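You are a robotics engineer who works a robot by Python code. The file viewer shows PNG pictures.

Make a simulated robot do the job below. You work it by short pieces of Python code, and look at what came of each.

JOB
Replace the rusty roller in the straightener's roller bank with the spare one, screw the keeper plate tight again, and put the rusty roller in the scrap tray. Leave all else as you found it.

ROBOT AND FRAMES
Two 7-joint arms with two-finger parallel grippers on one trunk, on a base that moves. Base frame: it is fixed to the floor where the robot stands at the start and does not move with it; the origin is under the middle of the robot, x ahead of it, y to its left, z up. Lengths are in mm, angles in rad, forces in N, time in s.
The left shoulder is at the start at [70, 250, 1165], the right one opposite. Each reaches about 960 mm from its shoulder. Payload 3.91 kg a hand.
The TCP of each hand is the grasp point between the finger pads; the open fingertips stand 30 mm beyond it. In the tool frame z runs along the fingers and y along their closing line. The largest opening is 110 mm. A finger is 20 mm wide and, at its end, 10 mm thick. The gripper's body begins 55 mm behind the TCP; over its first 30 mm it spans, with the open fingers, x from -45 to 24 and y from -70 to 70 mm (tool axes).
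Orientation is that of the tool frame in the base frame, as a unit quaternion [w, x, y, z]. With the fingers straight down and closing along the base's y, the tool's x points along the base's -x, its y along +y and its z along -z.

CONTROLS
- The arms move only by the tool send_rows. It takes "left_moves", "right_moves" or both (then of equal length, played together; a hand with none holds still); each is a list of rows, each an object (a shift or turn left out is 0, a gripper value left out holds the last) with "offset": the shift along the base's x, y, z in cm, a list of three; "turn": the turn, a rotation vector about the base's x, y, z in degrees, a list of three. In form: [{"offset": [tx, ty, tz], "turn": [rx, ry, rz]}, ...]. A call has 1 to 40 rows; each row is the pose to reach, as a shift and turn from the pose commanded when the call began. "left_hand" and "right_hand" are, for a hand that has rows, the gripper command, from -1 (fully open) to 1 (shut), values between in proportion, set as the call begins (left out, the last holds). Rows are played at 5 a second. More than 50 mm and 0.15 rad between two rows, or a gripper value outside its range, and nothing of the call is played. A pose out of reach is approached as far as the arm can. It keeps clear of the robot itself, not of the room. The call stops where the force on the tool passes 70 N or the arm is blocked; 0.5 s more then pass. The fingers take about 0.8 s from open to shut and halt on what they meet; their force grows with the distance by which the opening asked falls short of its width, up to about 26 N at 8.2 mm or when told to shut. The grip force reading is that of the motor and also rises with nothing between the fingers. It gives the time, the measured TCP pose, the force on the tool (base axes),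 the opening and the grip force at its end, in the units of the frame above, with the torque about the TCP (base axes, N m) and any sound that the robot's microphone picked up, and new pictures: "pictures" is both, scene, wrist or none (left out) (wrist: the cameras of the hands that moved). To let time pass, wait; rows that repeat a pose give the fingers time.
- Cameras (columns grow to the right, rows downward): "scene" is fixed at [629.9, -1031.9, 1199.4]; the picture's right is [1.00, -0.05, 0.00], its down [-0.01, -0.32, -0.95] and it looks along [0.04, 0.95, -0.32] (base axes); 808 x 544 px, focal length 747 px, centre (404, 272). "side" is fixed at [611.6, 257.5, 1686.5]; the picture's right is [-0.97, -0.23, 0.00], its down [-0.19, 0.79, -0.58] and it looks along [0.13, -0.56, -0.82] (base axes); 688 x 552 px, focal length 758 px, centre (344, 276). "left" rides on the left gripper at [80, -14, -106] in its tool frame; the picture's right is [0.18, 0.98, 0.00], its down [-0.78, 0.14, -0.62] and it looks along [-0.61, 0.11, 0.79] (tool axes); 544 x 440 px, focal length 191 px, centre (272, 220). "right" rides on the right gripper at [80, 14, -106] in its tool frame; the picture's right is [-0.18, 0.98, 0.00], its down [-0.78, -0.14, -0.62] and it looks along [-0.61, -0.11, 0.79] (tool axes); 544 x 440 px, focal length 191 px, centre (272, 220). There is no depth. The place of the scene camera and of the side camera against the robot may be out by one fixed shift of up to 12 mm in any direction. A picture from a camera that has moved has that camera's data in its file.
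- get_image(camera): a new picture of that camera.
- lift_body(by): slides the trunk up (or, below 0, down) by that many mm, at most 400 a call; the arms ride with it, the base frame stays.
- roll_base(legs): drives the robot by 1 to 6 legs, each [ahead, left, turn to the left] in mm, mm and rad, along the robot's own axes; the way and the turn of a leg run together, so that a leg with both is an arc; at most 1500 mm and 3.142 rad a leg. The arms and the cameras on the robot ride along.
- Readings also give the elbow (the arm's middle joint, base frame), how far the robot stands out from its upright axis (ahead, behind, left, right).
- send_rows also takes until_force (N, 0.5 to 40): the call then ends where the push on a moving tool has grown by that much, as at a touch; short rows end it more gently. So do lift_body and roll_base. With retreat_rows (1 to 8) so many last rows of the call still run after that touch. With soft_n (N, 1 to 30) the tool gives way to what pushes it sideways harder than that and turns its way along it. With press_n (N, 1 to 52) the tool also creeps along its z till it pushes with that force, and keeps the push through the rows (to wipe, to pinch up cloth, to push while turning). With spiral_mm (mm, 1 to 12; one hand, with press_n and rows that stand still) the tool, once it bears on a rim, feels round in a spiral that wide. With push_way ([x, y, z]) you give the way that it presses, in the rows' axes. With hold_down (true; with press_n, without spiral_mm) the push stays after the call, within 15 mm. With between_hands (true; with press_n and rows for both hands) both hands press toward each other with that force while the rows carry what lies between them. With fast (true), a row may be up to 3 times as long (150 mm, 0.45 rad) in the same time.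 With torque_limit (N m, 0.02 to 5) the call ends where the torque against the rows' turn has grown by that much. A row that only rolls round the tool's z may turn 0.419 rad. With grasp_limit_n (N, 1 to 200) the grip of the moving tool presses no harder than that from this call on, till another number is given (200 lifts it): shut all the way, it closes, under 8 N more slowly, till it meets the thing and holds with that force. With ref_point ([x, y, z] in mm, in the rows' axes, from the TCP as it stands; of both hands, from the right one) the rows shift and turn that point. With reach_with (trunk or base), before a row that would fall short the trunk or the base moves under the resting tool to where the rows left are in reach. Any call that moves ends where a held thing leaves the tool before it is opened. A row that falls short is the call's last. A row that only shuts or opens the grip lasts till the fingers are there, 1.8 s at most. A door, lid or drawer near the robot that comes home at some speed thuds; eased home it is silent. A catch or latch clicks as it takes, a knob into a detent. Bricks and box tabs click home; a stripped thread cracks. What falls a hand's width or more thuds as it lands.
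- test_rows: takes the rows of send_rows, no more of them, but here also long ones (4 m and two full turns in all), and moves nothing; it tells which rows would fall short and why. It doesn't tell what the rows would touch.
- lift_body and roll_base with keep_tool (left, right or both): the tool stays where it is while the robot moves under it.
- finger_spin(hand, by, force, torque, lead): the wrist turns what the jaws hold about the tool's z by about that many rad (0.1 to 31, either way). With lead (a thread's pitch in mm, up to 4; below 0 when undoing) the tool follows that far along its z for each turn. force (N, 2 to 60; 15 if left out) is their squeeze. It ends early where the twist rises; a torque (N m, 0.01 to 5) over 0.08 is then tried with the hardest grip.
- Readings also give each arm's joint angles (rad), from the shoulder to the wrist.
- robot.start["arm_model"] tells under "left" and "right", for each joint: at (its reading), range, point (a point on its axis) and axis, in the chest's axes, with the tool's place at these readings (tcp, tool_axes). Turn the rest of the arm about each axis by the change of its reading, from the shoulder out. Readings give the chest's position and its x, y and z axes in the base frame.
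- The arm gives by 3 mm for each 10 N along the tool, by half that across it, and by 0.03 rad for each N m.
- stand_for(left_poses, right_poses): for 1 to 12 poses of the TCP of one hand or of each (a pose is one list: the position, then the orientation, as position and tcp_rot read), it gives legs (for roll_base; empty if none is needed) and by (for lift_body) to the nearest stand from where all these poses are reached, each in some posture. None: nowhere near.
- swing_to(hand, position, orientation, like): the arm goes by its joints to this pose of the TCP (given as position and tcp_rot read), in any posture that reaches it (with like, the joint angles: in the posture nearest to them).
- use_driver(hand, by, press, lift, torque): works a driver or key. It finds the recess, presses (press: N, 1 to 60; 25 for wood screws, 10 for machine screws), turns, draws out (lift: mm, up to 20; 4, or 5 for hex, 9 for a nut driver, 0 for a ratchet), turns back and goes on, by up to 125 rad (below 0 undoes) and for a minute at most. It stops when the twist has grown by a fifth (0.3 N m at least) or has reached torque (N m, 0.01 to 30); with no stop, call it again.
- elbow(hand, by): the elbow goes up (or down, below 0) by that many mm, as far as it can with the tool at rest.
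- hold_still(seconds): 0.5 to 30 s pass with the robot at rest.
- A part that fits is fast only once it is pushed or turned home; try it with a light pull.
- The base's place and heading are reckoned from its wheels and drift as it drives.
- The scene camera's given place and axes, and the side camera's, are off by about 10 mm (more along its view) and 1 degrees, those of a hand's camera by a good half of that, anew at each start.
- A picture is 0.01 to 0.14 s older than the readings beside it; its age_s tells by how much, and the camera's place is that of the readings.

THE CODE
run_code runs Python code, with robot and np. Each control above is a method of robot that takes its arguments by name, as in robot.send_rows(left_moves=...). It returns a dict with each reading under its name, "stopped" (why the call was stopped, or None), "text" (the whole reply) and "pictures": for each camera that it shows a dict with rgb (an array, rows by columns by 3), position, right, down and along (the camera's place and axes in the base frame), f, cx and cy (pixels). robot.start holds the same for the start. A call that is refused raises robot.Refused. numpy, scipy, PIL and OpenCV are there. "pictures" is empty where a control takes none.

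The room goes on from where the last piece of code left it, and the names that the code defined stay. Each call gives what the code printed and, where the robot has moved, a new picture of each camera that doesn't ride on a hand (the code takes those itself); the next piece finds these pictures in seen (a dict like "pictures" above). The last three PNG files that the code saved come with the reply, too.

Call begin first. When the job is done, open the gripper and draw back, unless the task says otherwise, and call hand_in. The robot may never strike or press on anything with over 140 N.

Request:
begin()

```text
The code runs in /workdir/runs/start0.
time_s: 0.0
left_position: [584.8, 166.7, 1108.3]
left_tcp_rot: [-0.001, 0.0, 1.0, 0.0]
left_ft_force: [0.1, 0.0, -0.3]
left_moment: [0.03, 0.02, 0.01]
left_gripper_width: 110.0
left_grasp_force: 0.0
left_joint angles: [1.484, 0.59, -1.086, 1.714, 1.555, -2.012, 1.101]
left_elbow: [412.7, 458.7, 1143.5]
right_position: [446.6, -226.0, 1031.4]
right_tcp_rot: [-0.001, 0.0, 1.0, 0.0]
right_ft_force: [0.6, -0.9, -0.5]
right_moment: [-0.03, 0.03, 0.0]
right_gripper_width: 110.0
right_grasp_force: 0.1
right_joint angles: [1.154, 0.853, -0.895, 2.225, -1.583, 2.011, -1.866]
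right_elbow: [325.1, -543.0, 1066.5]
trunk travel left (down, up): [-600.0, 340.0]
robot x, y, heading: [0.2, 2.1, -0.004]
stands out: [639.0, 290.0, 541.0, 624.0]
chest position: [4.9, -1.2, 1165.0]
chest axes: [[1.0, 0.0, -0.0039], [0.0, 1.0, 0.0003], [0.0039, -0.0003, 1.0]]
at 0 s; pictures: scene, side
```

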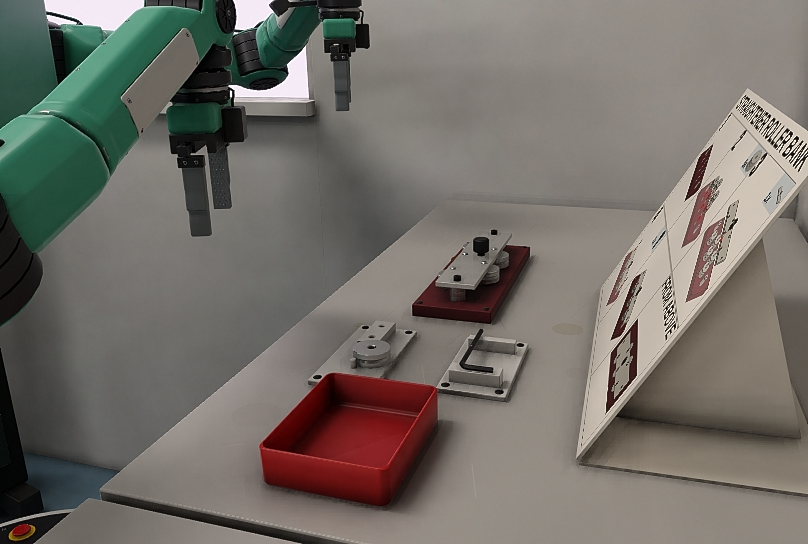

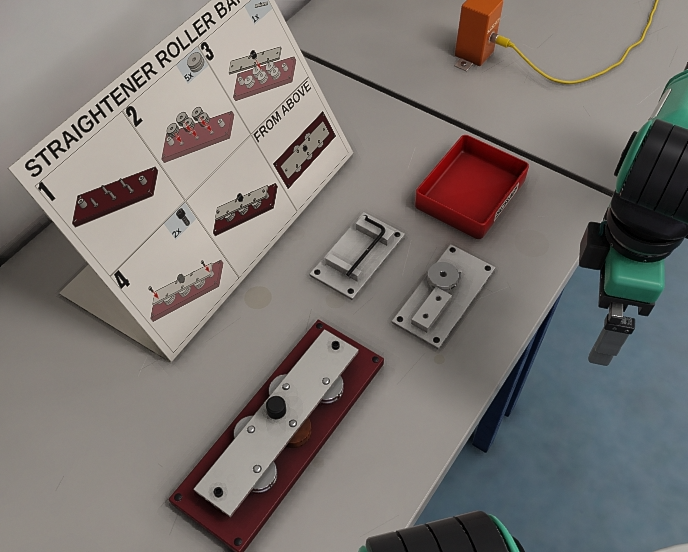

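```python
from PIL import Image
import json
print(robot.start.keys())
print(robot.start['arm_model'])
for k,v in robot.start['pictures'].items():
    print(k,{a:b for a,b in v.items() if a!='rgb'})
def crop(p,box,s,name):
    im=Image.fromarray(p['rgb'] if isinstance(p,dict) else p).crop(box)
    im=im.resize((int(im.width*s),int(im.height*s)),Image.BICUBIC); im.save(name)
P=robot.start['pictures']
crop(P['side'],(0,0,370,370),3,'a.png')
crop(P['side'],(150,190,520,552),3,'b.png')
crop(P['scene'],(280,200,560,420),4,'c.png')
```

```text
dict_keys(['stopped', 'text', 'time_s', 'left_position', 'left_tcp_rot', 'left_ft_force', 'left_moment', 'left_gripper_width', 'left_grasp_force', 'left_joint angles', 'left_elbow', 'right_position', 'right_tcp_rot', 'right_ft_force', 'right_moment', 'right_gripper_width', 'right_grasp_force', 'right_joint angles', 'right_elbow', 'trunk travel left (down, up)', 'robot x, y, heading', 'stands out', 'chest position', 'chest axes', 'pictures', 'arm_model'])
{'left': {'at': [1.48283, 0.59027, -1.0849, 1.71426, 1.55474, -2.01202, 1.10183], 'range': [[-1.15192, 2.96706], [-0.40143, 2.56563], [-2.56563, 2.56563], [0.03491, 2.51327], [-2.86234, 2.86234], [-2.00713, 2.00713], [-3.00197, 3.00197]], 'point': [[65.4, 174.8, 0.5], [65.4, 250.4, 0.5], [164.8, 317.2, -7.9], [407.2, 458.3, -19.0], [473.1, 371.7, 31.8], [575.2, 168.8, 139.9], [575.6, 168.8, 84.9]], 'axis': [[0.0, -1.0, 0.0003], [0.084, 0.0003, 0.9965], [-0.8279, -0.5565, 0.0699], [0.1848, -0.3883, -0.9028], [-0.4058, 0.8066, -0.4299], [-0.892, -0.452, -0.006], [-0.0068, 0.0002, 1.0]], 'slides': [False, False, False, False, False, False, False], 'tcp': [576.5, 168.8, -50.1], 'tool_axes': [[-1.0, 0.0, -0.0068], [0.0, 1.0, -0.0002], [0.0068, -0.0002, -1.0]]}, 'right': {'at': [1.15419, 0.85382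, -0.89623, 2.22599, -1.58284, 2.01027, -1.86506], 'range': [[-1.15192, 2.96706], [-0.40143, 2.56563], [-2.56563, 2.56563], [0.03491, 2.51327], [-2.86234, 2.86234], [-2.00713, 2.00713], [-3.00197, 3.00197]], 'point': [[65.4, -174.0, 0.6], [65.4, -249.6, 0.7], [137.7, -340.1, -30.9], [322.0, -540.9, -97.9], [371.9, -444.0, -47.5], [437.2, -226.1, 59.9], [437.5, -226.1, 4.9]], 'axis': [[0.0, -1.0, 0.0003], [-0.4011, -0.0003, -0.916], [0.6019, -0.7539, -0.2633], [-0.1181, -0.4101, 0.9044], [0.2595, 0.8663, 0.4268], [-0.957, 0.29, -0.0067], [0.0069, -0.0006, -1.0]], 'slides': [False, False, False, False, False, False, False], 'tcp': [438.5, -226.2, -130.1], 'tool_axes': [[-1.0, 0.0, -0.0069], [0.0, 1.0, -0.0006], [0.0069, -0.0006, -1.0]]}}
scene {'position': array([  629.9, -1031.9,  1199.4]), 'right': array([ 0.9989, -0.0461,  0.    ]), 'down': array([-0.0146, -0.3157, -0.9487]), 'along': array([ 0.0438,  0.9477, -0.3161]), 'f': 747.3, 'cx': 404.0, 'cy': 272.0, 'age_s': 0.086}
right {'position': array([ 365.4, -211.6, 1137. ]), 'right': array([ 0.1786,  0.9839, -0.0015]), 'down': array([ 0.7767, -0.14  ,  0.614 ]), 'along': array([ 0.604 , -0.1108, -0.7892]), 'f': 191.3, 'cx': 272.0, 'cy': 220.0, 'age_s': 0.034}
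left {'position': array([ 505. ,  153.8, 1215.1]), 'right': array([-0.1784,  0.984 ,  0.0014]), 'down': array([0.776 , 0.1399, 0.6151]), 'along': array([ 0.605 ,  0.1109, -0.7884]), 'f': 191.3, 'cx': 272.0, 'cy': 220.0, 'age_s': 0.03}
side {'position': array([ 611.6,  257.5, 1686.5]), 'right': array([-0.9725, -0.2329,  0.    ]), 'down': array([-0.1904,  0.7947, -0.5764]), 'along': array([ 0.1343, -0.5606, -0.8171]), 'f': 758.3, 'cx': 344.0, 'cy': 276.0, 'age_s': 0.035}
at 0 s; pictures: a.png, b.png, c.png
```

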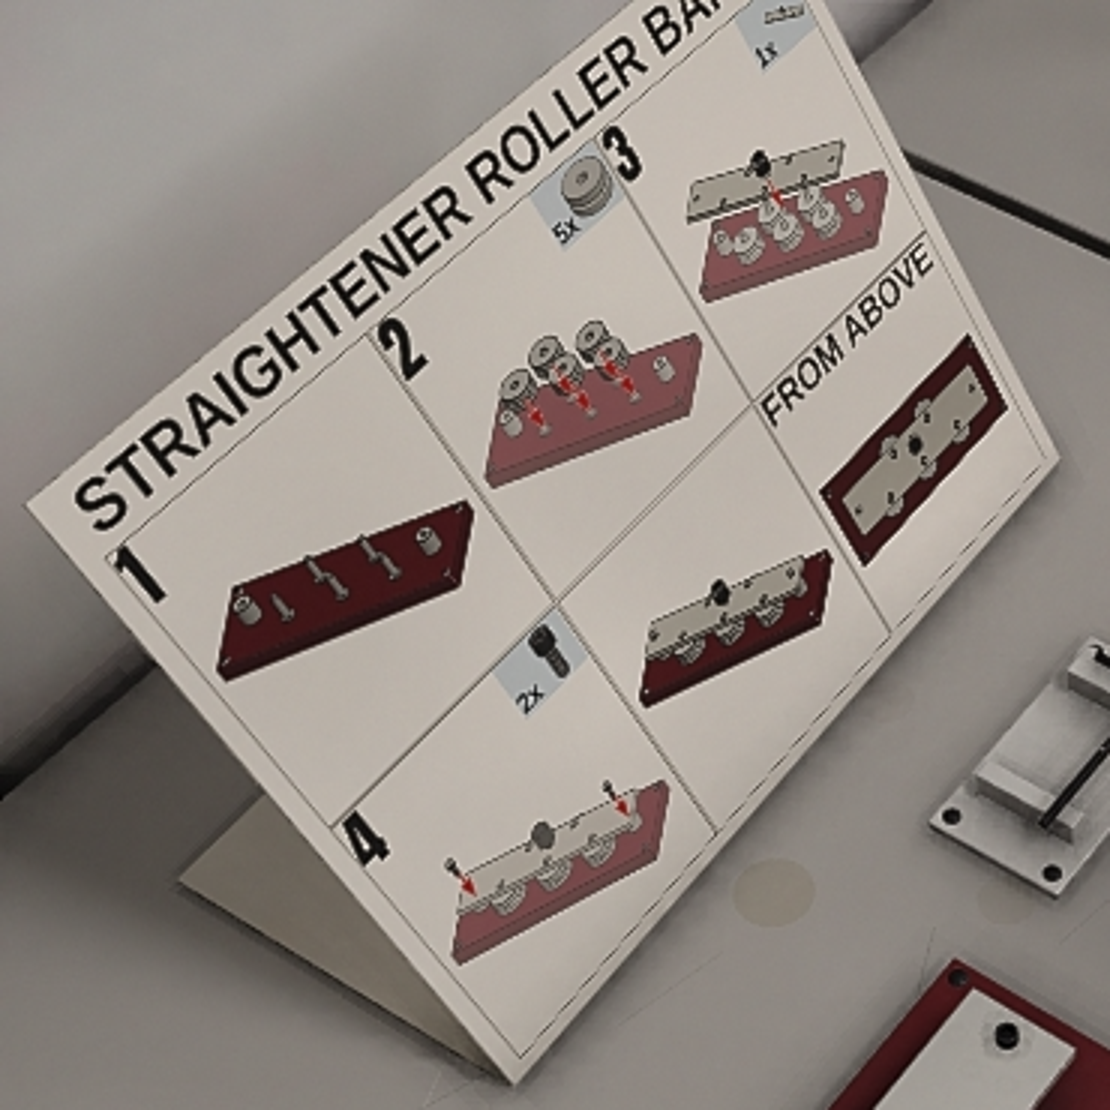

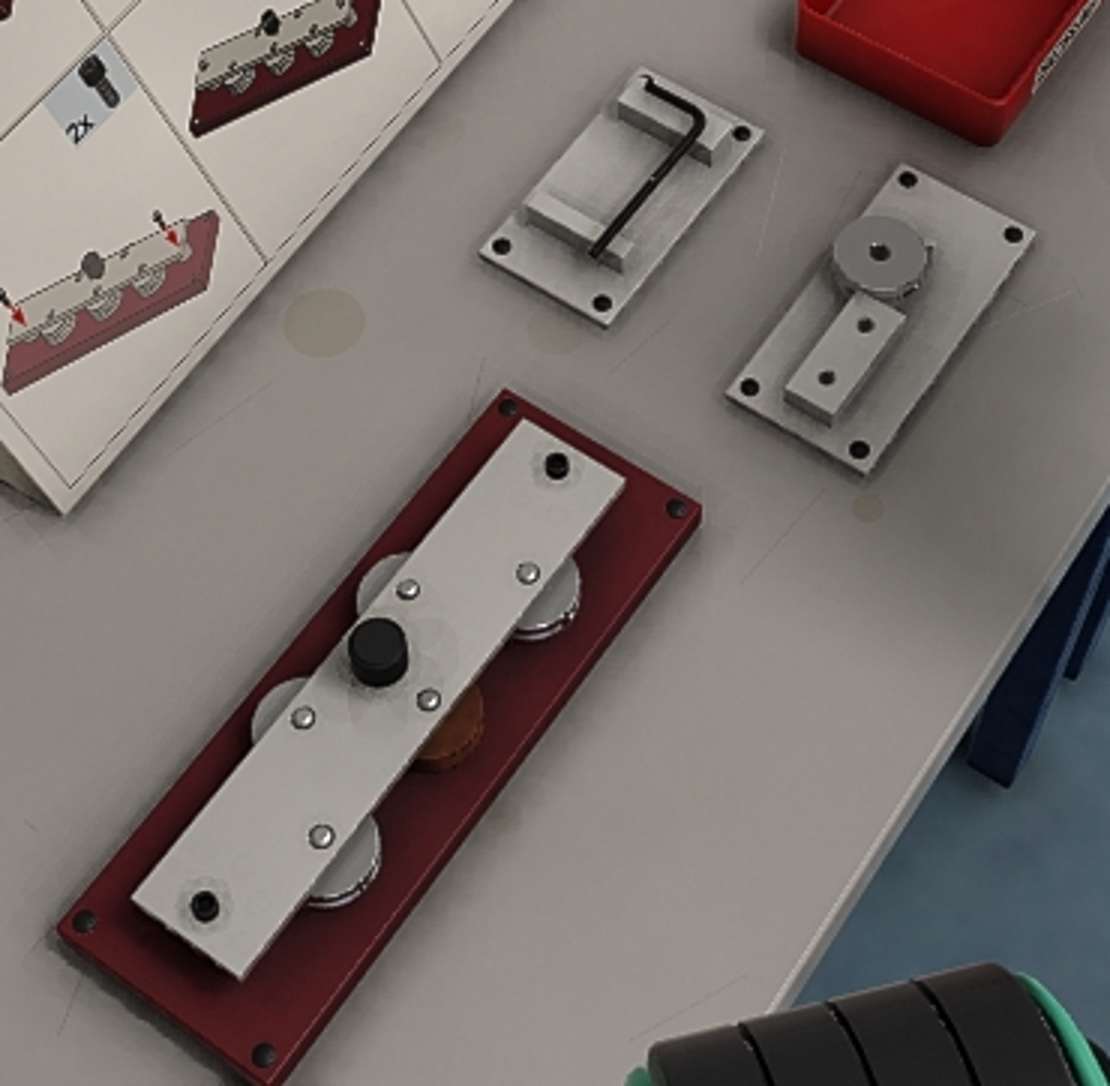

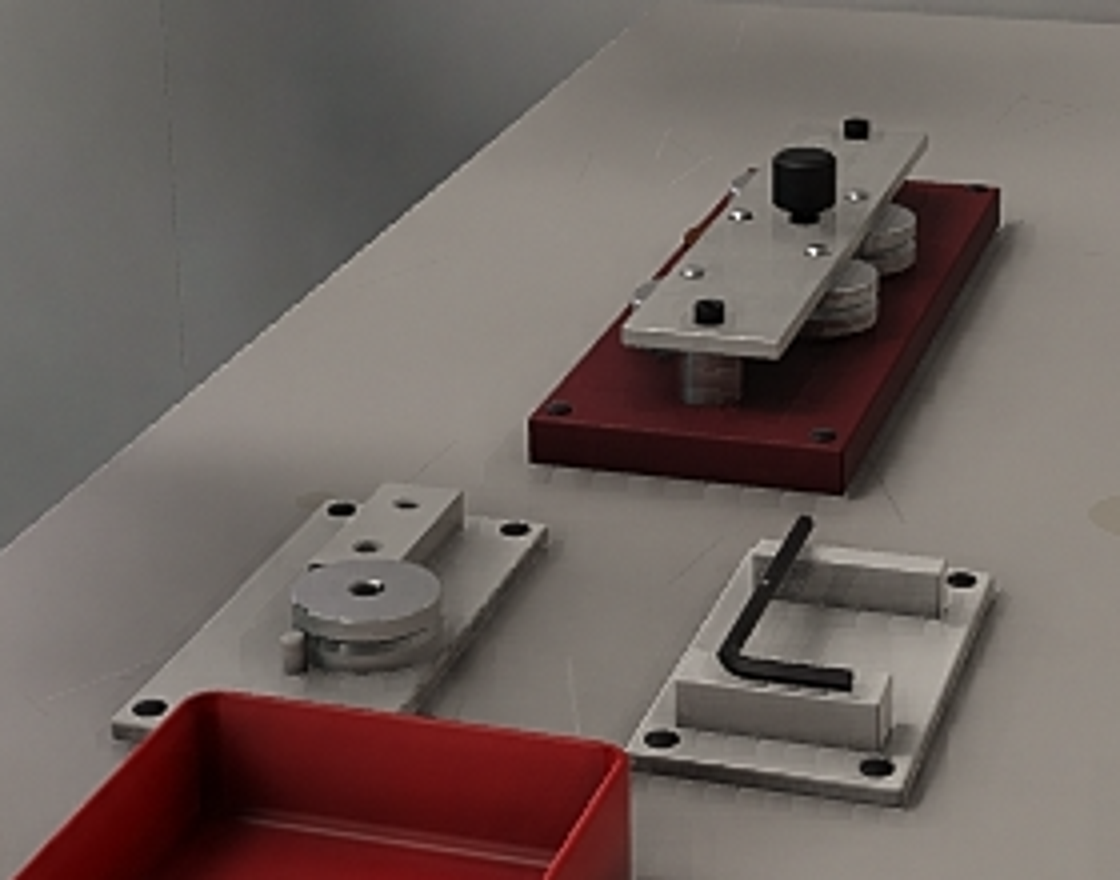

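```python
from scipy.spatial.transform import Rotation as Rot
np.set_printoptions(precision=2,suppress=True,linewidth=150)
def ray(p,u,v):
    d=np.array(p['along'])+np.array(p['right'])*(u-p['cx'])/p['f']+np.array(p['down'])*(v-p['cy'])/p['f']
    return np.array(p['position'],float),d/np.linalg.norm(d)
def tri(obs):
    A=np.zeros((3,3));b=np.zeros(3)
    for p,u,v in obs:
        o,d=ray(p,u,v);M=np.eye(3)-np.outer(d,d);A+=M;b+=M@o
    x=np.linalg.solve(A,b)
    res=[np.linalg.norm(np.cross(x-ray(p,u,v)[0],ray(p,u,v)[1])) for p,u,v in obs]
    return x,np.array(res)
def onz(p,u,v,z):
    o,d=ray(p,u,v);return o+d*(z-o[2])/d[2]
def proj(p,X):
    d=np.array(X)-np.array(p['position']);z=d@np.array(p['along'])
    return np.array([p['cx']+p['f']*(d@np.array(p['right']))/z,p['cy']+p['f']*(d@np.array(p['down']))/z])
sd=lambda u,v:(P['side'],150+u/3,190+v/3)
sc=lambda u,v:(P['scene'],280+u/4,200+v/4)
pts={'screwR':((556,463),(709,305)),'screwL':((204,903),(856,123)),'knob':((378,645),(804,158)),
'spare':((878,252),(366,588)),'h1':((865,325),(366,547)),'h2':((826,378),(405,503)),
'keylongend':((594,255),(808,520)),'keybend':((700,118),(727,660)),'keyshort':((645,82),(850,682)),
'baseb1':((508,405),(823,435)),'baseb2':((676,508),(559,408)),'baseb3':((84,920),(978,188)),
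'pin1':((527,573),(692,271)),'pin2':((408,589),(816,250)),'pin3':((428,699),(740,215)),'pin4':((302,717),(855,195)),
'sp_b1':((1013,234),(149,708)),'sp_b2':((859,450),(341,510)),'sp_b3':((749,387),(514,529)),
'k_b1':((741,133),(661,739)),'k_b2':((501,246),(961,580))}
for k,(a,b) in pts.items():
    print(k,*tri([sd(*a),sc(*b)]))
Image.fromarray(P['left']['rgb']).resize((1088,880)).save('a.png')
Image.fromarray(P['right']['rgb']).resize((1088,880)).save('b.png')
```

```text
screwR [ 730.23 -178.82  907.86] [3.69 3.69]
screwL [807.29  21.66 908.94] [3.76 3.76]
knob [772.82 -79.78 925.06] [3.81 3.81]
spare [ 624.39 -326.5   883.31] [4.65 4.65]
h1 [ 624.12 -290.5   879.2 ] [5.05 5.05]
h2 [ 635.39 -260.44  879.23] [4.79 4.79]
keylongend [ 743.16 -295.39  886.05] [4.62 4.62]
keybend [ 712.66 -379.66  886.01] [3.17 3.17]
keyshort [ 740.72 -394.05  886.5 ] [2.65 2.65]
baseb1 [ 760.29 -216.9   879.84] [3.59 3.59]
baseb2 [ 683.45 -186.17  878.3 ] [4.65 4.65]
baseb3 [854.8   28.94 880.92] [4.36 4.36]
pin1 [ 730.2  -131.58  903.26] [3.78 3.78]
pin2 [ 772.55 -114.22  903.94] [3.7 3.7]
pin3 [752.96 -72.52 903.42] [3.71 3.71]
pin4 [795.44 -54.45 904.42] [3.14 3.14]
sp_b1 [ 569.16 -360.73  867.88] [5.94 5.94]
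sp_b2 [ 616.76 -236.17  867.46] [5.34 5.34]
sp_b3 [ 666.32 -255.51  868.51] [4.55 4.55]
k_b1 [ 695.37 -388.38  869.71] [3.9 3.9]
k_b2 [ 785.4  -301.33  870.37] [3.39 3.39]
at 0 s; pictures: a.png, b.png
```

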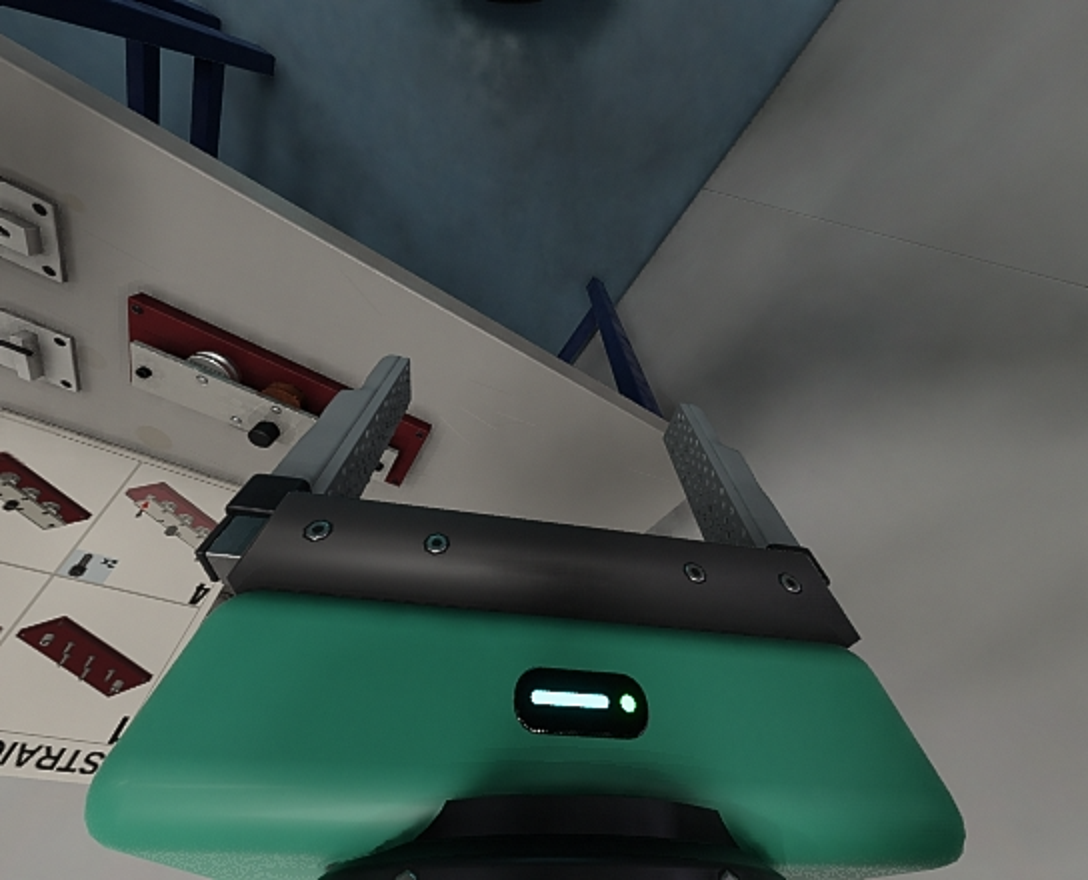

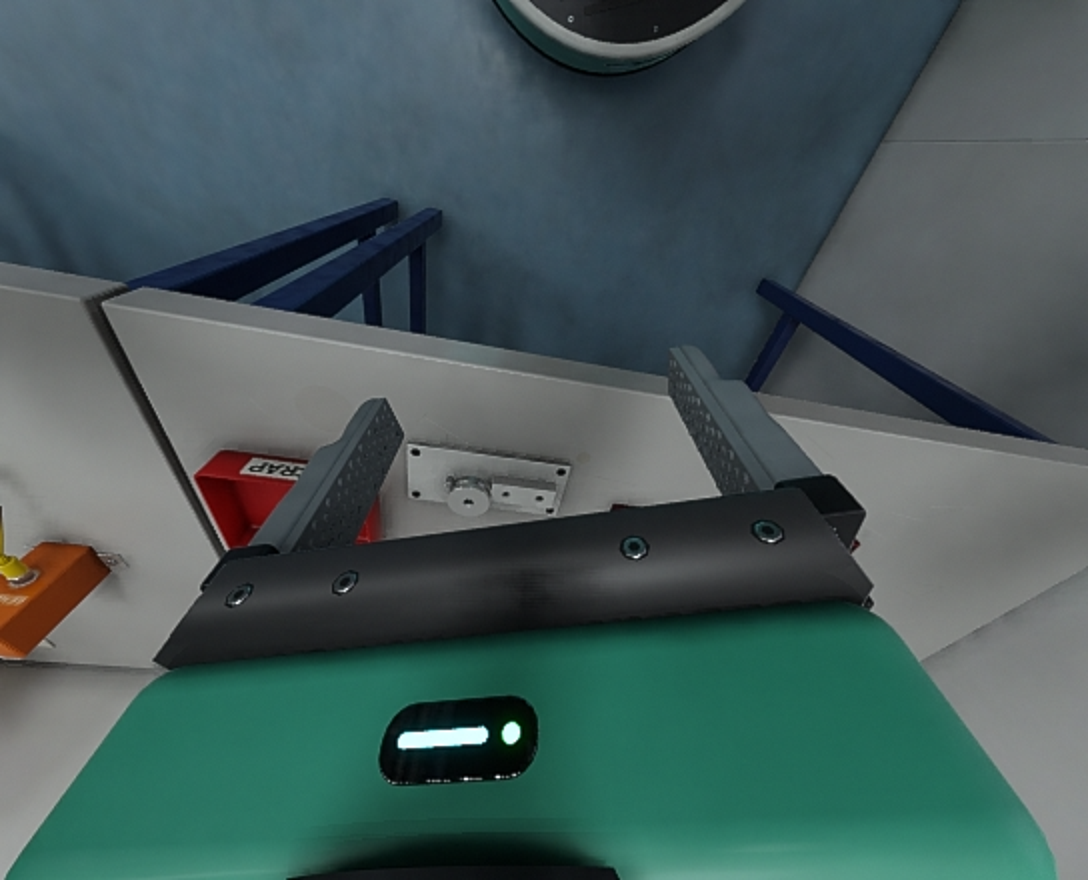

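```python
O=np.array([769,-79,0.]);a=np.deg2rad(-21)
U=np.array([np.cos(a),np.sin(a),0]);V=np.array([-np.sin(a),np.cos(a),0]);Z=np.array([0,0,1.])
T=lambda X:np.array([(X-O)@U,(X-O)@V,X[2]])
S=P['side'];C=P['scene']
print('edge',T(onz(S,410,552,862)),T(onz(S,578,262,862)),T(onz(C,103,492,862)),T(onz(C,440,203,862)))
for k,o in {'signfootL':[(S,171,361),(C,601,292)],'signfootR':[(S,353,153),(C,578,459)],'signtopL':[(S,9,168),(C,750,89)],
 'tray1':[(S,416,190),(C,437,388)],'tray2':[(S,481,225),(C,331,373)],'tray3':[(S,529,163),(C,260,446)],'tray4':[(S,465,134),(C,387,470)]}.items():
    x,r=tri(o);print(k,T(x),r)
for k,(a_,b_) in pts.items():
    print(k,T(tri([sd(*a_),sc(*b_)])[0]))
```

```text
edge [-198.35   33.5   862.  ] [-185.33 -419.39  862.  ] [-157.69 -551.11  862.  ] [-175.53  453.41  862.  ]
signfootL [164.96   6.41 867.12] [2.41 2.41]
signfootR [ 177.31 -408.61  870.98] [3.31 3.31]
signtopL [ 309.72   12.97 1127.26] [1.22 1.22]
tray1 [  51.3  -376.57  897.79] [3.65 3.65]
tray2 [ -51.51 -373.3   895.35] [4.59 4.59]
tray3 [ -52.64 -508.23  897.84] [6.57 6.57]
tray4 [  50.45 -509.45  898.06] [5.5 5.5]
screwR [  -0.42 -107.08  907.86]
screwL [ -0.33 107.7  908.94]
knob [  3.85   0.64 925.06]
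spare [ -46.31 -282.88  883.31]
h1 [ -59.47 -249.37  879.2 ]
h2 [ -59.71 -217.27  879.23]
keylongend [  53.43 -211.28  886.05]
keybend [  55.15 -300.88  886.01]
keyshort [  86.5  -304.26  886.5 ]
baseb1 [  41.29 -131.86  879.84]
baseb2 [ -41.46 -130.71  878.3 ]
baseb3 [ 41.41 131.52 880.92]
pin1 [-17.38 -62.99 903.26]
pin2 [ 15.94 -31.61 903.94]
pin3 [-17.3    0.31 903.42]
pin4 [ 15.89  32.4  904.42]
sp_b1 [ -85.61 -334.64  867.88]
sp_b2 [ -85.8  -201.29  867.46]
sp_b3 [ -32.61 -201.59  868.51]
k_b1 [  42.14 -315.22  869.71]
k_b2 [  94.99 -201.69  870.37]
at 0 s; pictures: none, as the robot has not moved
```

```python
r=robot.roll_base(legs=[[162,13,0],[0,0,-0.3625]])
print(r['text'])
```

```text
time_s: 2.8
left_position: [771.0, -38.2, 1110.1]
left_tcp_rot: [0.0, 0.182, 0.983, 0.002]
left_ft_force: [0.2, 0.2, -0.5]
left_moment: [-0.01, 0.0, 0.02]
left_gripper_width: 110.0
left_grasp_force: 0.1
left_joint angles: [1.484, 0.588, -1.086, 1.712, 1.555, -2.012, 1.101]
left_elbow: [710.5, 293.8, 1144.9]
right_position: [498.7, -357.2, 1030.7]
right_tcp_rot: [-0.001, 0.181, 0.983, 0.001]
right_ft_force: [0.3, 0.1, 0.4]
right_moment: [-0.06, -0.02, 0.02]
right_gripper_width: 110.0
right_grasp_force: 0.0
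right_joint angles: [1.154, 0.855, -0.895, 2.225, -1.581, 2.011, -1.866]
right_elbow: [271.7, -607.4, 1065.6]
trunk travel left (down, up): [-600.0, 340.0]
robot x, y, heading: [164.5, 14.2, -0.37]
stands out: [640.0, 290.0, 541.0, 623.0]
chest position: [167.5, 13.2, 1163.3]
chest axes: [[0.9339, -0.3576, -0.0039], [0.3576, 0.9339, -0.0002], [0.0037, -0.0012, 1.0]]
at 3 s; pictures: scene, side
```

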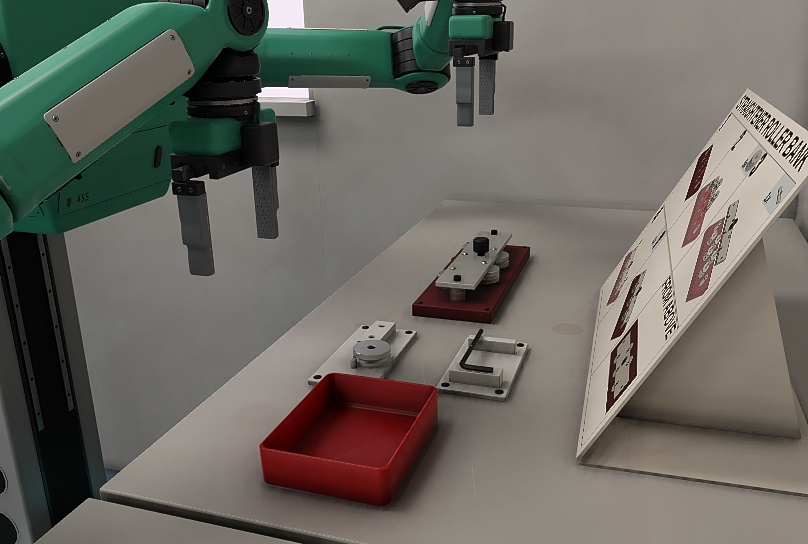

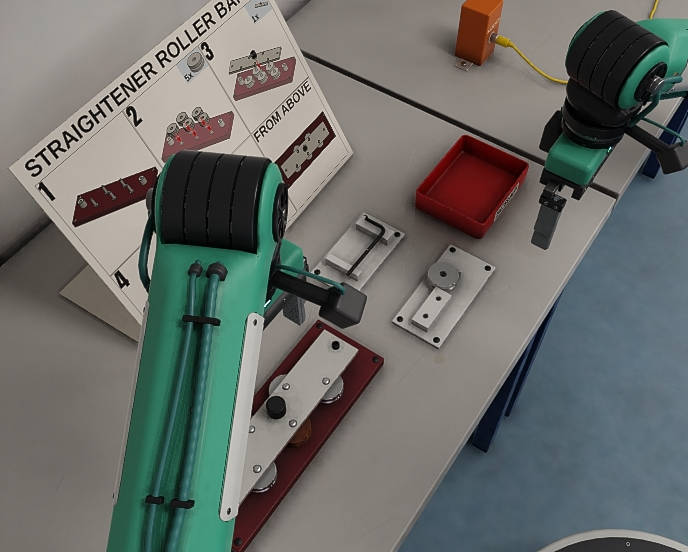

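```python
last=r
def B(u,v,z): return O+U*u+V*v+Z*z
TB=np.array([U,V,Z]).T   # table->base
def q2R(q): return Rot.from_quat([q[1],q[2],q[3],q[0]]).as_matrix()
def R2q(R):
    q=Rot.from_matrix(R).as_quat();return [q[3],q[0],q[1],q[2]]
def rv(ax,deg): return Rot.from_rotvec(np.array(ax,float)/np.linalg.norm(ax)*np.deg2rad(deg)).as_matrix()
R0=np.array([-U,V,-Z]).T
def Rd(yaw=0,pitch=0,roll=0):
    # yaw about Z; pitch>0: fingers point forward (away from camera side)
    return rv(Z,yaw)@rv(V,-pitch)@rv(U,roll)@R0
def pose(h): return np.array(last[h+'_position'],float),q2R(last[h+'_tcp_rot'])
def upd(r):
    global last
    last=r;return r
def show(h=None,r=None):
    r=r or last
    for k in ([h] if h else ['left','right']):
        p=np.array(r[k+'_position']);R=q2R(r[k+'_tcp_rot'])
        print(k,'T',T(p),'z',TB.T@R[:,2],'x',TB.T@R[:,0],'F',TB.T@np.array(r[k+'_ft_force']),'M',TB.T@np.array(r[k+'_moment']),'w',r[k+'_gripper_width'],'g',r[k+'_grasp_force'],'q',np.array(r[k+'_joint angles']))
    if r.get('stopped'): print('STOPPED',r['stopped'])
    ex=[l for l in r['text'].split('\n') if not l.startswith(('left_','right_','time_s','trunk travel','robot x','stands out','chest '))]
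    if ex: print(ex)
def mkrows(h,p,R,step=30,astep=7,n=None):
    p0,R0_=pose(h)
    d=np.array(p)-p0;w=Rot.from_matrix(R@R0_.T).as_rotvec(degrees=True)
    n=n or int(max(1,np.ceil(np.linalg.norm(d)/step),np.ceil(np.linalg.norm(w)/astep)))
    return [{'offset':list(d*(i+1)/n/10),'turn':list(w*(i+1)/n)} for i in range(n)]
def move(h,p,R=None,grip=None,step=30,astep=7,hold=0,quiet=False,**kw):
    if R is None:R=pose(h)[1]
    rows=mkrows(h,p,R,step,astep);rows+= [rows[-1]]*hold
    a={h+'_moves':rows}
    if grip is not None:a[h+'_hand']=grip
    r=upd(robot.send_rows(**a,**kw))
    if not quiet or r.get('stopped'):show(h)
    return r
def test(h,p,R):
    return robot.test_rows(**{h+'_moves':mkrows(h,p,R,45,8)})['text']
shots=[]
def snap(h):
    r=robot.get_image(camera=h)
    p=r['pictures'][h]
    if h in('left','right'):
        src=r if h+'_position' in r else last
        p['tp']=np.array(src[h+'_position'],float);p['tR']=q2R(src[h+'_tcp_rot']);p['h']=h
    shots.append(p);return p
def save(p,name,s=2,box=None):
    im=Image.fromarray(p['rgb'])
    if box: im=im.crop(box)
    im.resize((int(im.width*s),int(im.height*s)),Image.BICUBIC).save(name)
upd(robot.lift_body(by=150));show()
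print(test('right',B(0,-260,980),Rd()))
r=robot.get_image(camera='right');print(r.keys(), r['text'])
```

```text
left T [ -13.11   37.49 1259.5 ] z [-0.  0. -1.] x [-1. -0.  0.] F [0.45 0.5  0.4 ] M [-0.01  0.01  0.05] w 110.0 g 0.1 q [ 1.49  0.59 -1.09  1.71  1.56 -2.01  1.1 ]
right T [-151.17 -357.09 1180.5 ] z [-0.  0. -1.] x [-1. -0.  0.] F [-0.49  0.99 -1.  ] M [ 0.02  0.01 -0.01] w 110.0 g 0.1 q [ 1.16  0.85 -0.9   2.22 -1.58  2.01 -1.86]
every row is in reach
dict_keys(['stopped', 'text', 'taken', 'pictures']) taken
at 5 s; pictures: scene, side
```

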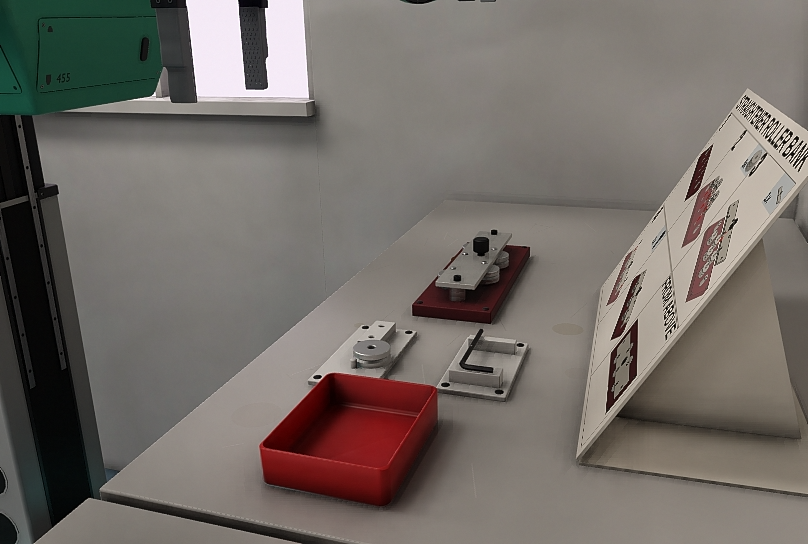

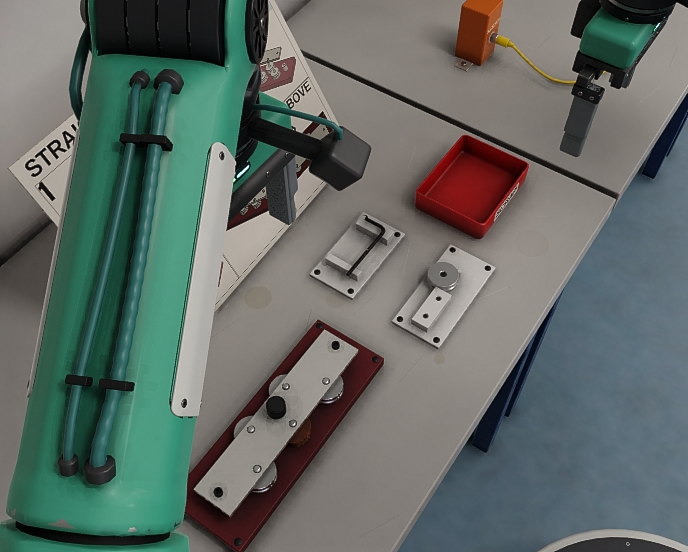

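```python
move('left',B(-100,250,1100),Rd())
move('right',B(50,-260,960),Rd())
p=snap('right');save(p,'a.png')
move('right',B(-40,-260,950),Rd())
p=snap('right');save(p,'b.png')
move('right',B(0,-110,980),Rd())
move('right',B(0,-107,955),Rd())
p=snap('right');save(p,'c.png')
```

```text
left T [ -83.14  204.59 1129.  ] z [-0.  0. -1.] x [-1. -0.  0.] F [ 0.41  0.05 -0.8 ] M [-0.04  0.02 -0.03] w 110.0 g 0.0 q [ 1.42  1.14 -1.38  2.    1.53 -1.65  0.85]
STOPPED stopped in row 10 (left hand): the arm was blocked; the commanded pose is now the measured one
["left joints allow a turn about the tool's z of: [3.84, -2.094]", 'the left forearm leant on something, up to 29 N', 'stops so far: 1', 'stopped in row 10 (left hand): the arm was blocked; the commanded pose is now the measured one']
right T [  48.2 -257.   962.6] z [ 0. -0. -1.] x [-1. -0. -0.] F [0.45 0.5  0.2 ] M [-0.01 -0.01 -0.01] w 110.0 g 0.1 q [ 1.18  0.46 -1.39  1.42 -1.92  1.52 -2.2 ]
["right joints allow a turn about the tool's z of: [5.585, -0.698]", 'the left forearm leant on something, up to 20 N', 'stops so far: 1']
right T [ -40.86 -258.83  949.5 ] z [ 0. -0. -1.] x [-1. -0. -0.] F [ 1.46 -0.73  0.3 ] M [-0.02 -0.02 -0.01] w 110.0 g 0.1 q [ 1.11  0.58 -1.43  1.74 -1.97  1.52 -2.  ]
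["right joints allow a turn about the tool's z of: [5.411, -1.047]", 'the left forearm leant on something, up to 26 N', 'stops so far: 1']
right T [   0.42 -111.88  981.7 ] z [-0.  0. -1.] x [-1. -0.  0.] F [-0.27  0.97  0.2 ] M [ 0.   -0.01 -0.01] w 110.0 g 0.0 q [ 1.2   0.21 -1.43  1.42 -1.94  1.58 -1.96]
["right joints allow a turn about the tool's z of: [5.236, -1.047]", 'the left forearm leant on something, up to 21 N', 'stops so far: 1']
right T [   0.   -104.65  955.6 ] z [-0.  0. -1.] x [-1. -0.  0.] F [ 0.39 -0.17  0.3 ] M [-0.03 -0.   -0.01] w 110.0 g 0.2 q [ 1.16  0.19 -1.43  1.39 -1.98  1.55 -1.97]
["right joints allow a turn about the tool's z of: [5.411, -1.047]", 'the left forearm leant on something, up to 27 N', 'stops so far: 1']
at 15 s; pictures: scene, side, a.png, b.png, c.png
```

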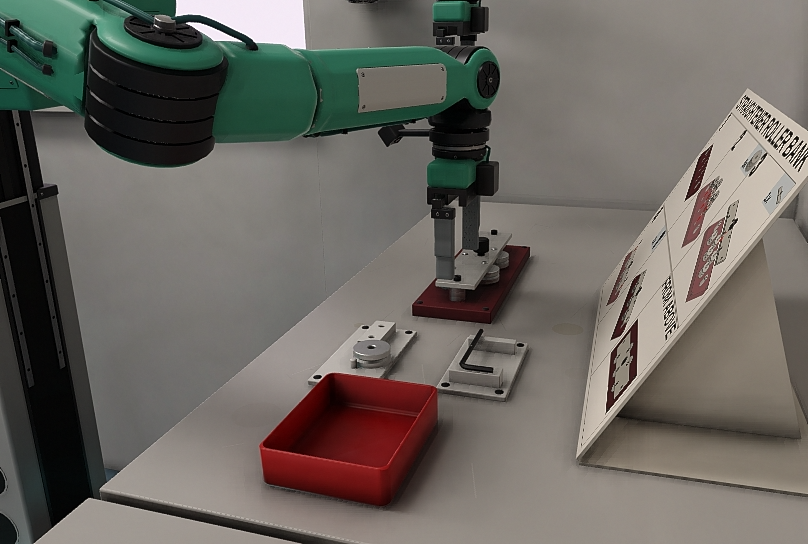

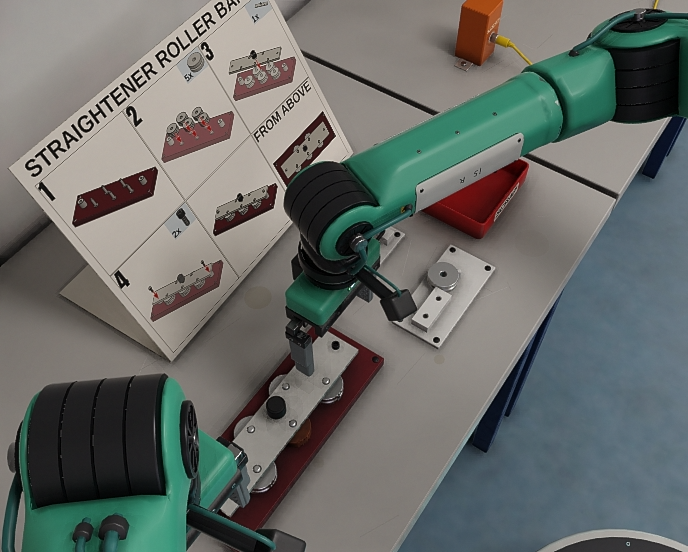

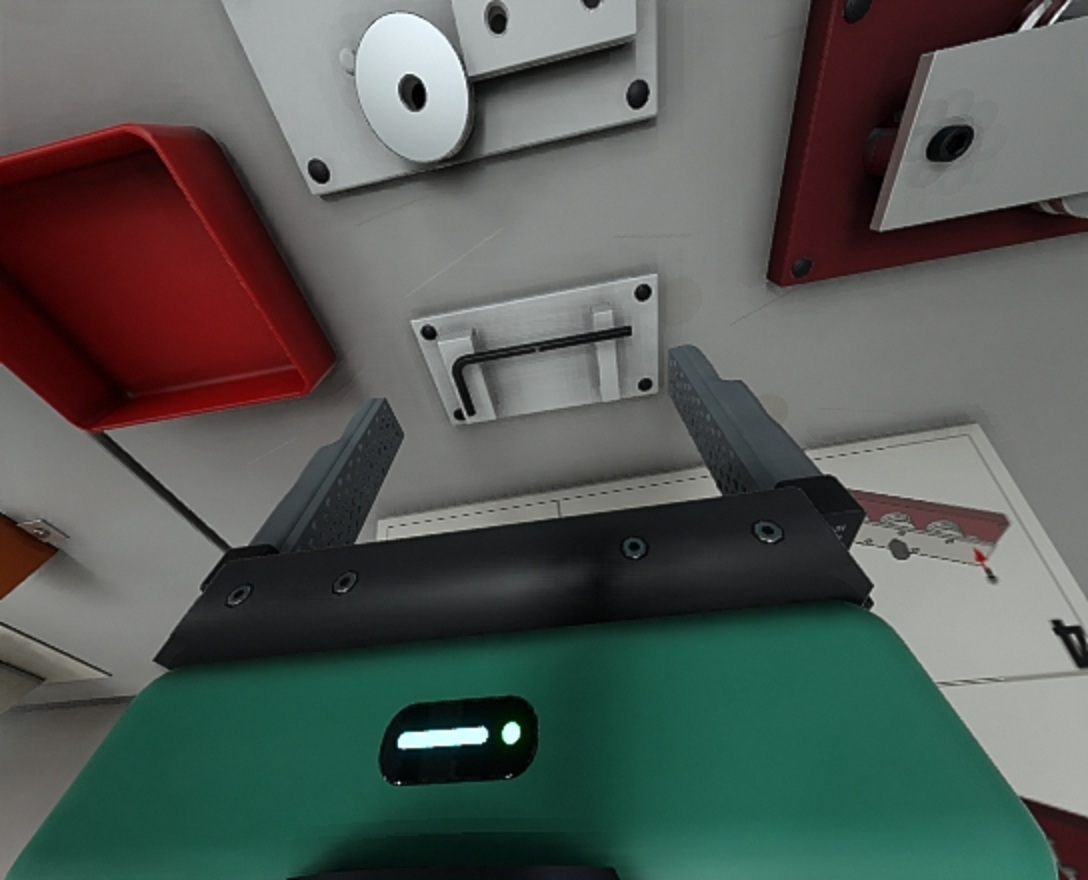

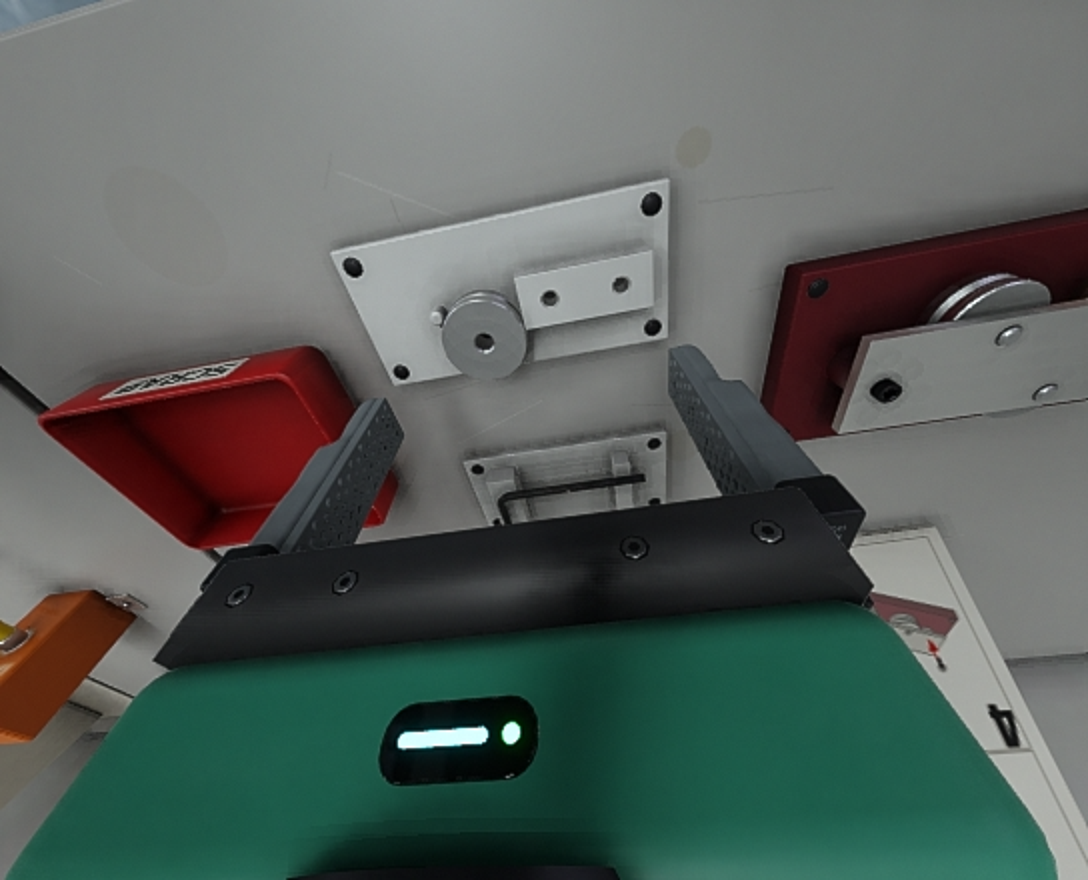

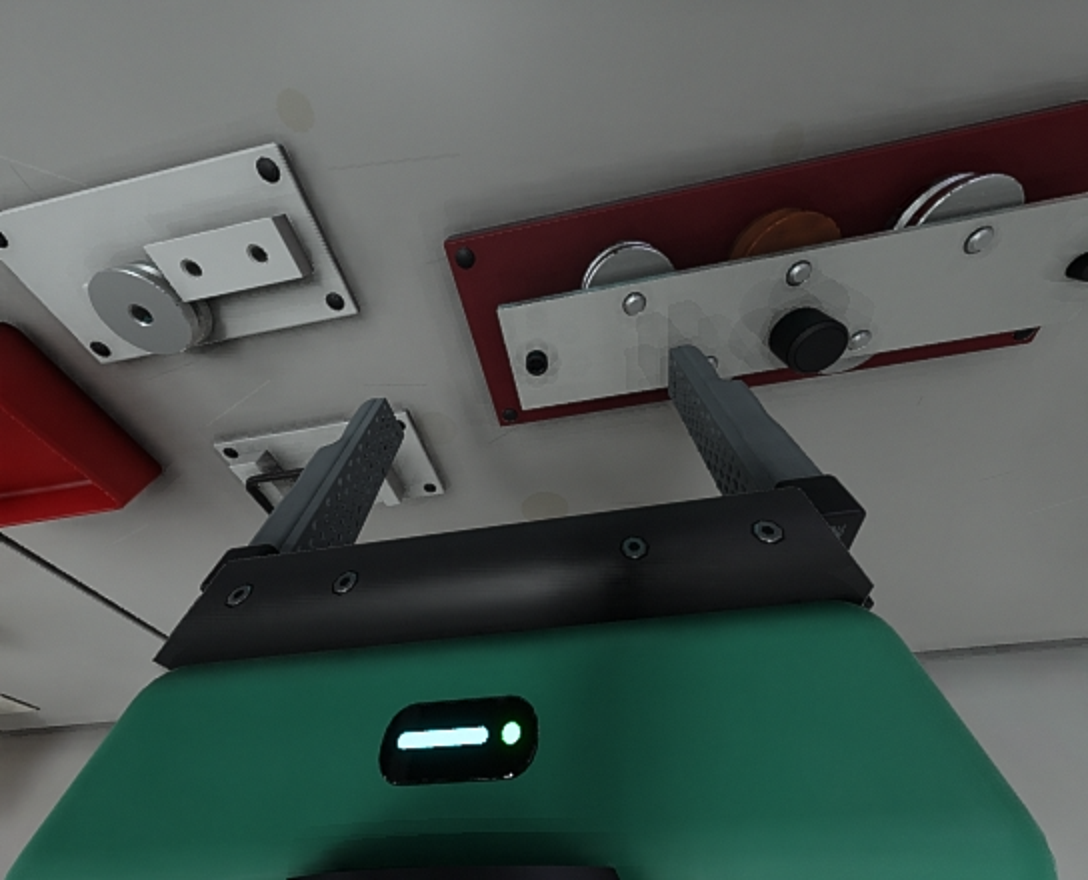

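```python
print('elbow',T(np.array(last['left_elbow'])))
move('left',B(-60,140,1170),Rd())
print('elbow',T(np.array(last['left_elbow'])))
upd(robot.hold_still(seconds=0.5));show()
p=snap('left');save(p,'a.png')
```

```text
elbow [-345.76  471.29 1294.3 ]
left T [ -63.06  144.18 1170.3 ] z [-0. -0. -1.] x [-1. -0.  0.] F [ 0.41  0.05 -0.6 ] M [-0.01 -0.    0.  ] w 110.0 g 0.1 q [ 1.48  0.96 -1.34  1.96  1.58 -1.74  0.99]
["left joints allow a turn about the tool's z of: [3.84, -1.92]", 'the left forearm leant on something, up to 27 N', 'stops so far: 1']
elbow [-285.22  436.37 1302.1 ]
left T [ -62.96  144.21 1170.4 ] z [-0. -0. -1.] x [-1. -0.  0.] F [-0.11  0.28  0.5 ] M [ 0.   -0.04  0.  ] w 110.0 g 0.0 q [ 1.48  0.96 -1.34  1.96  1.58 -1.74  0.99]
right T [   0.46 -102.76  955.5 ] z [-0.01 -0.   -1.  ] x [-1.   -0.    0.01] F [ 0.54 -0.01  0.2 ] M [ 0.02 -0.    0.02] w 110.0 g 0.0 q [ 1.16  0.19 -1.43  1.39 -1.98  1.55 -1.97]
['stops so far: 1']
at 17 s; pictures: scene, side, a.png
```

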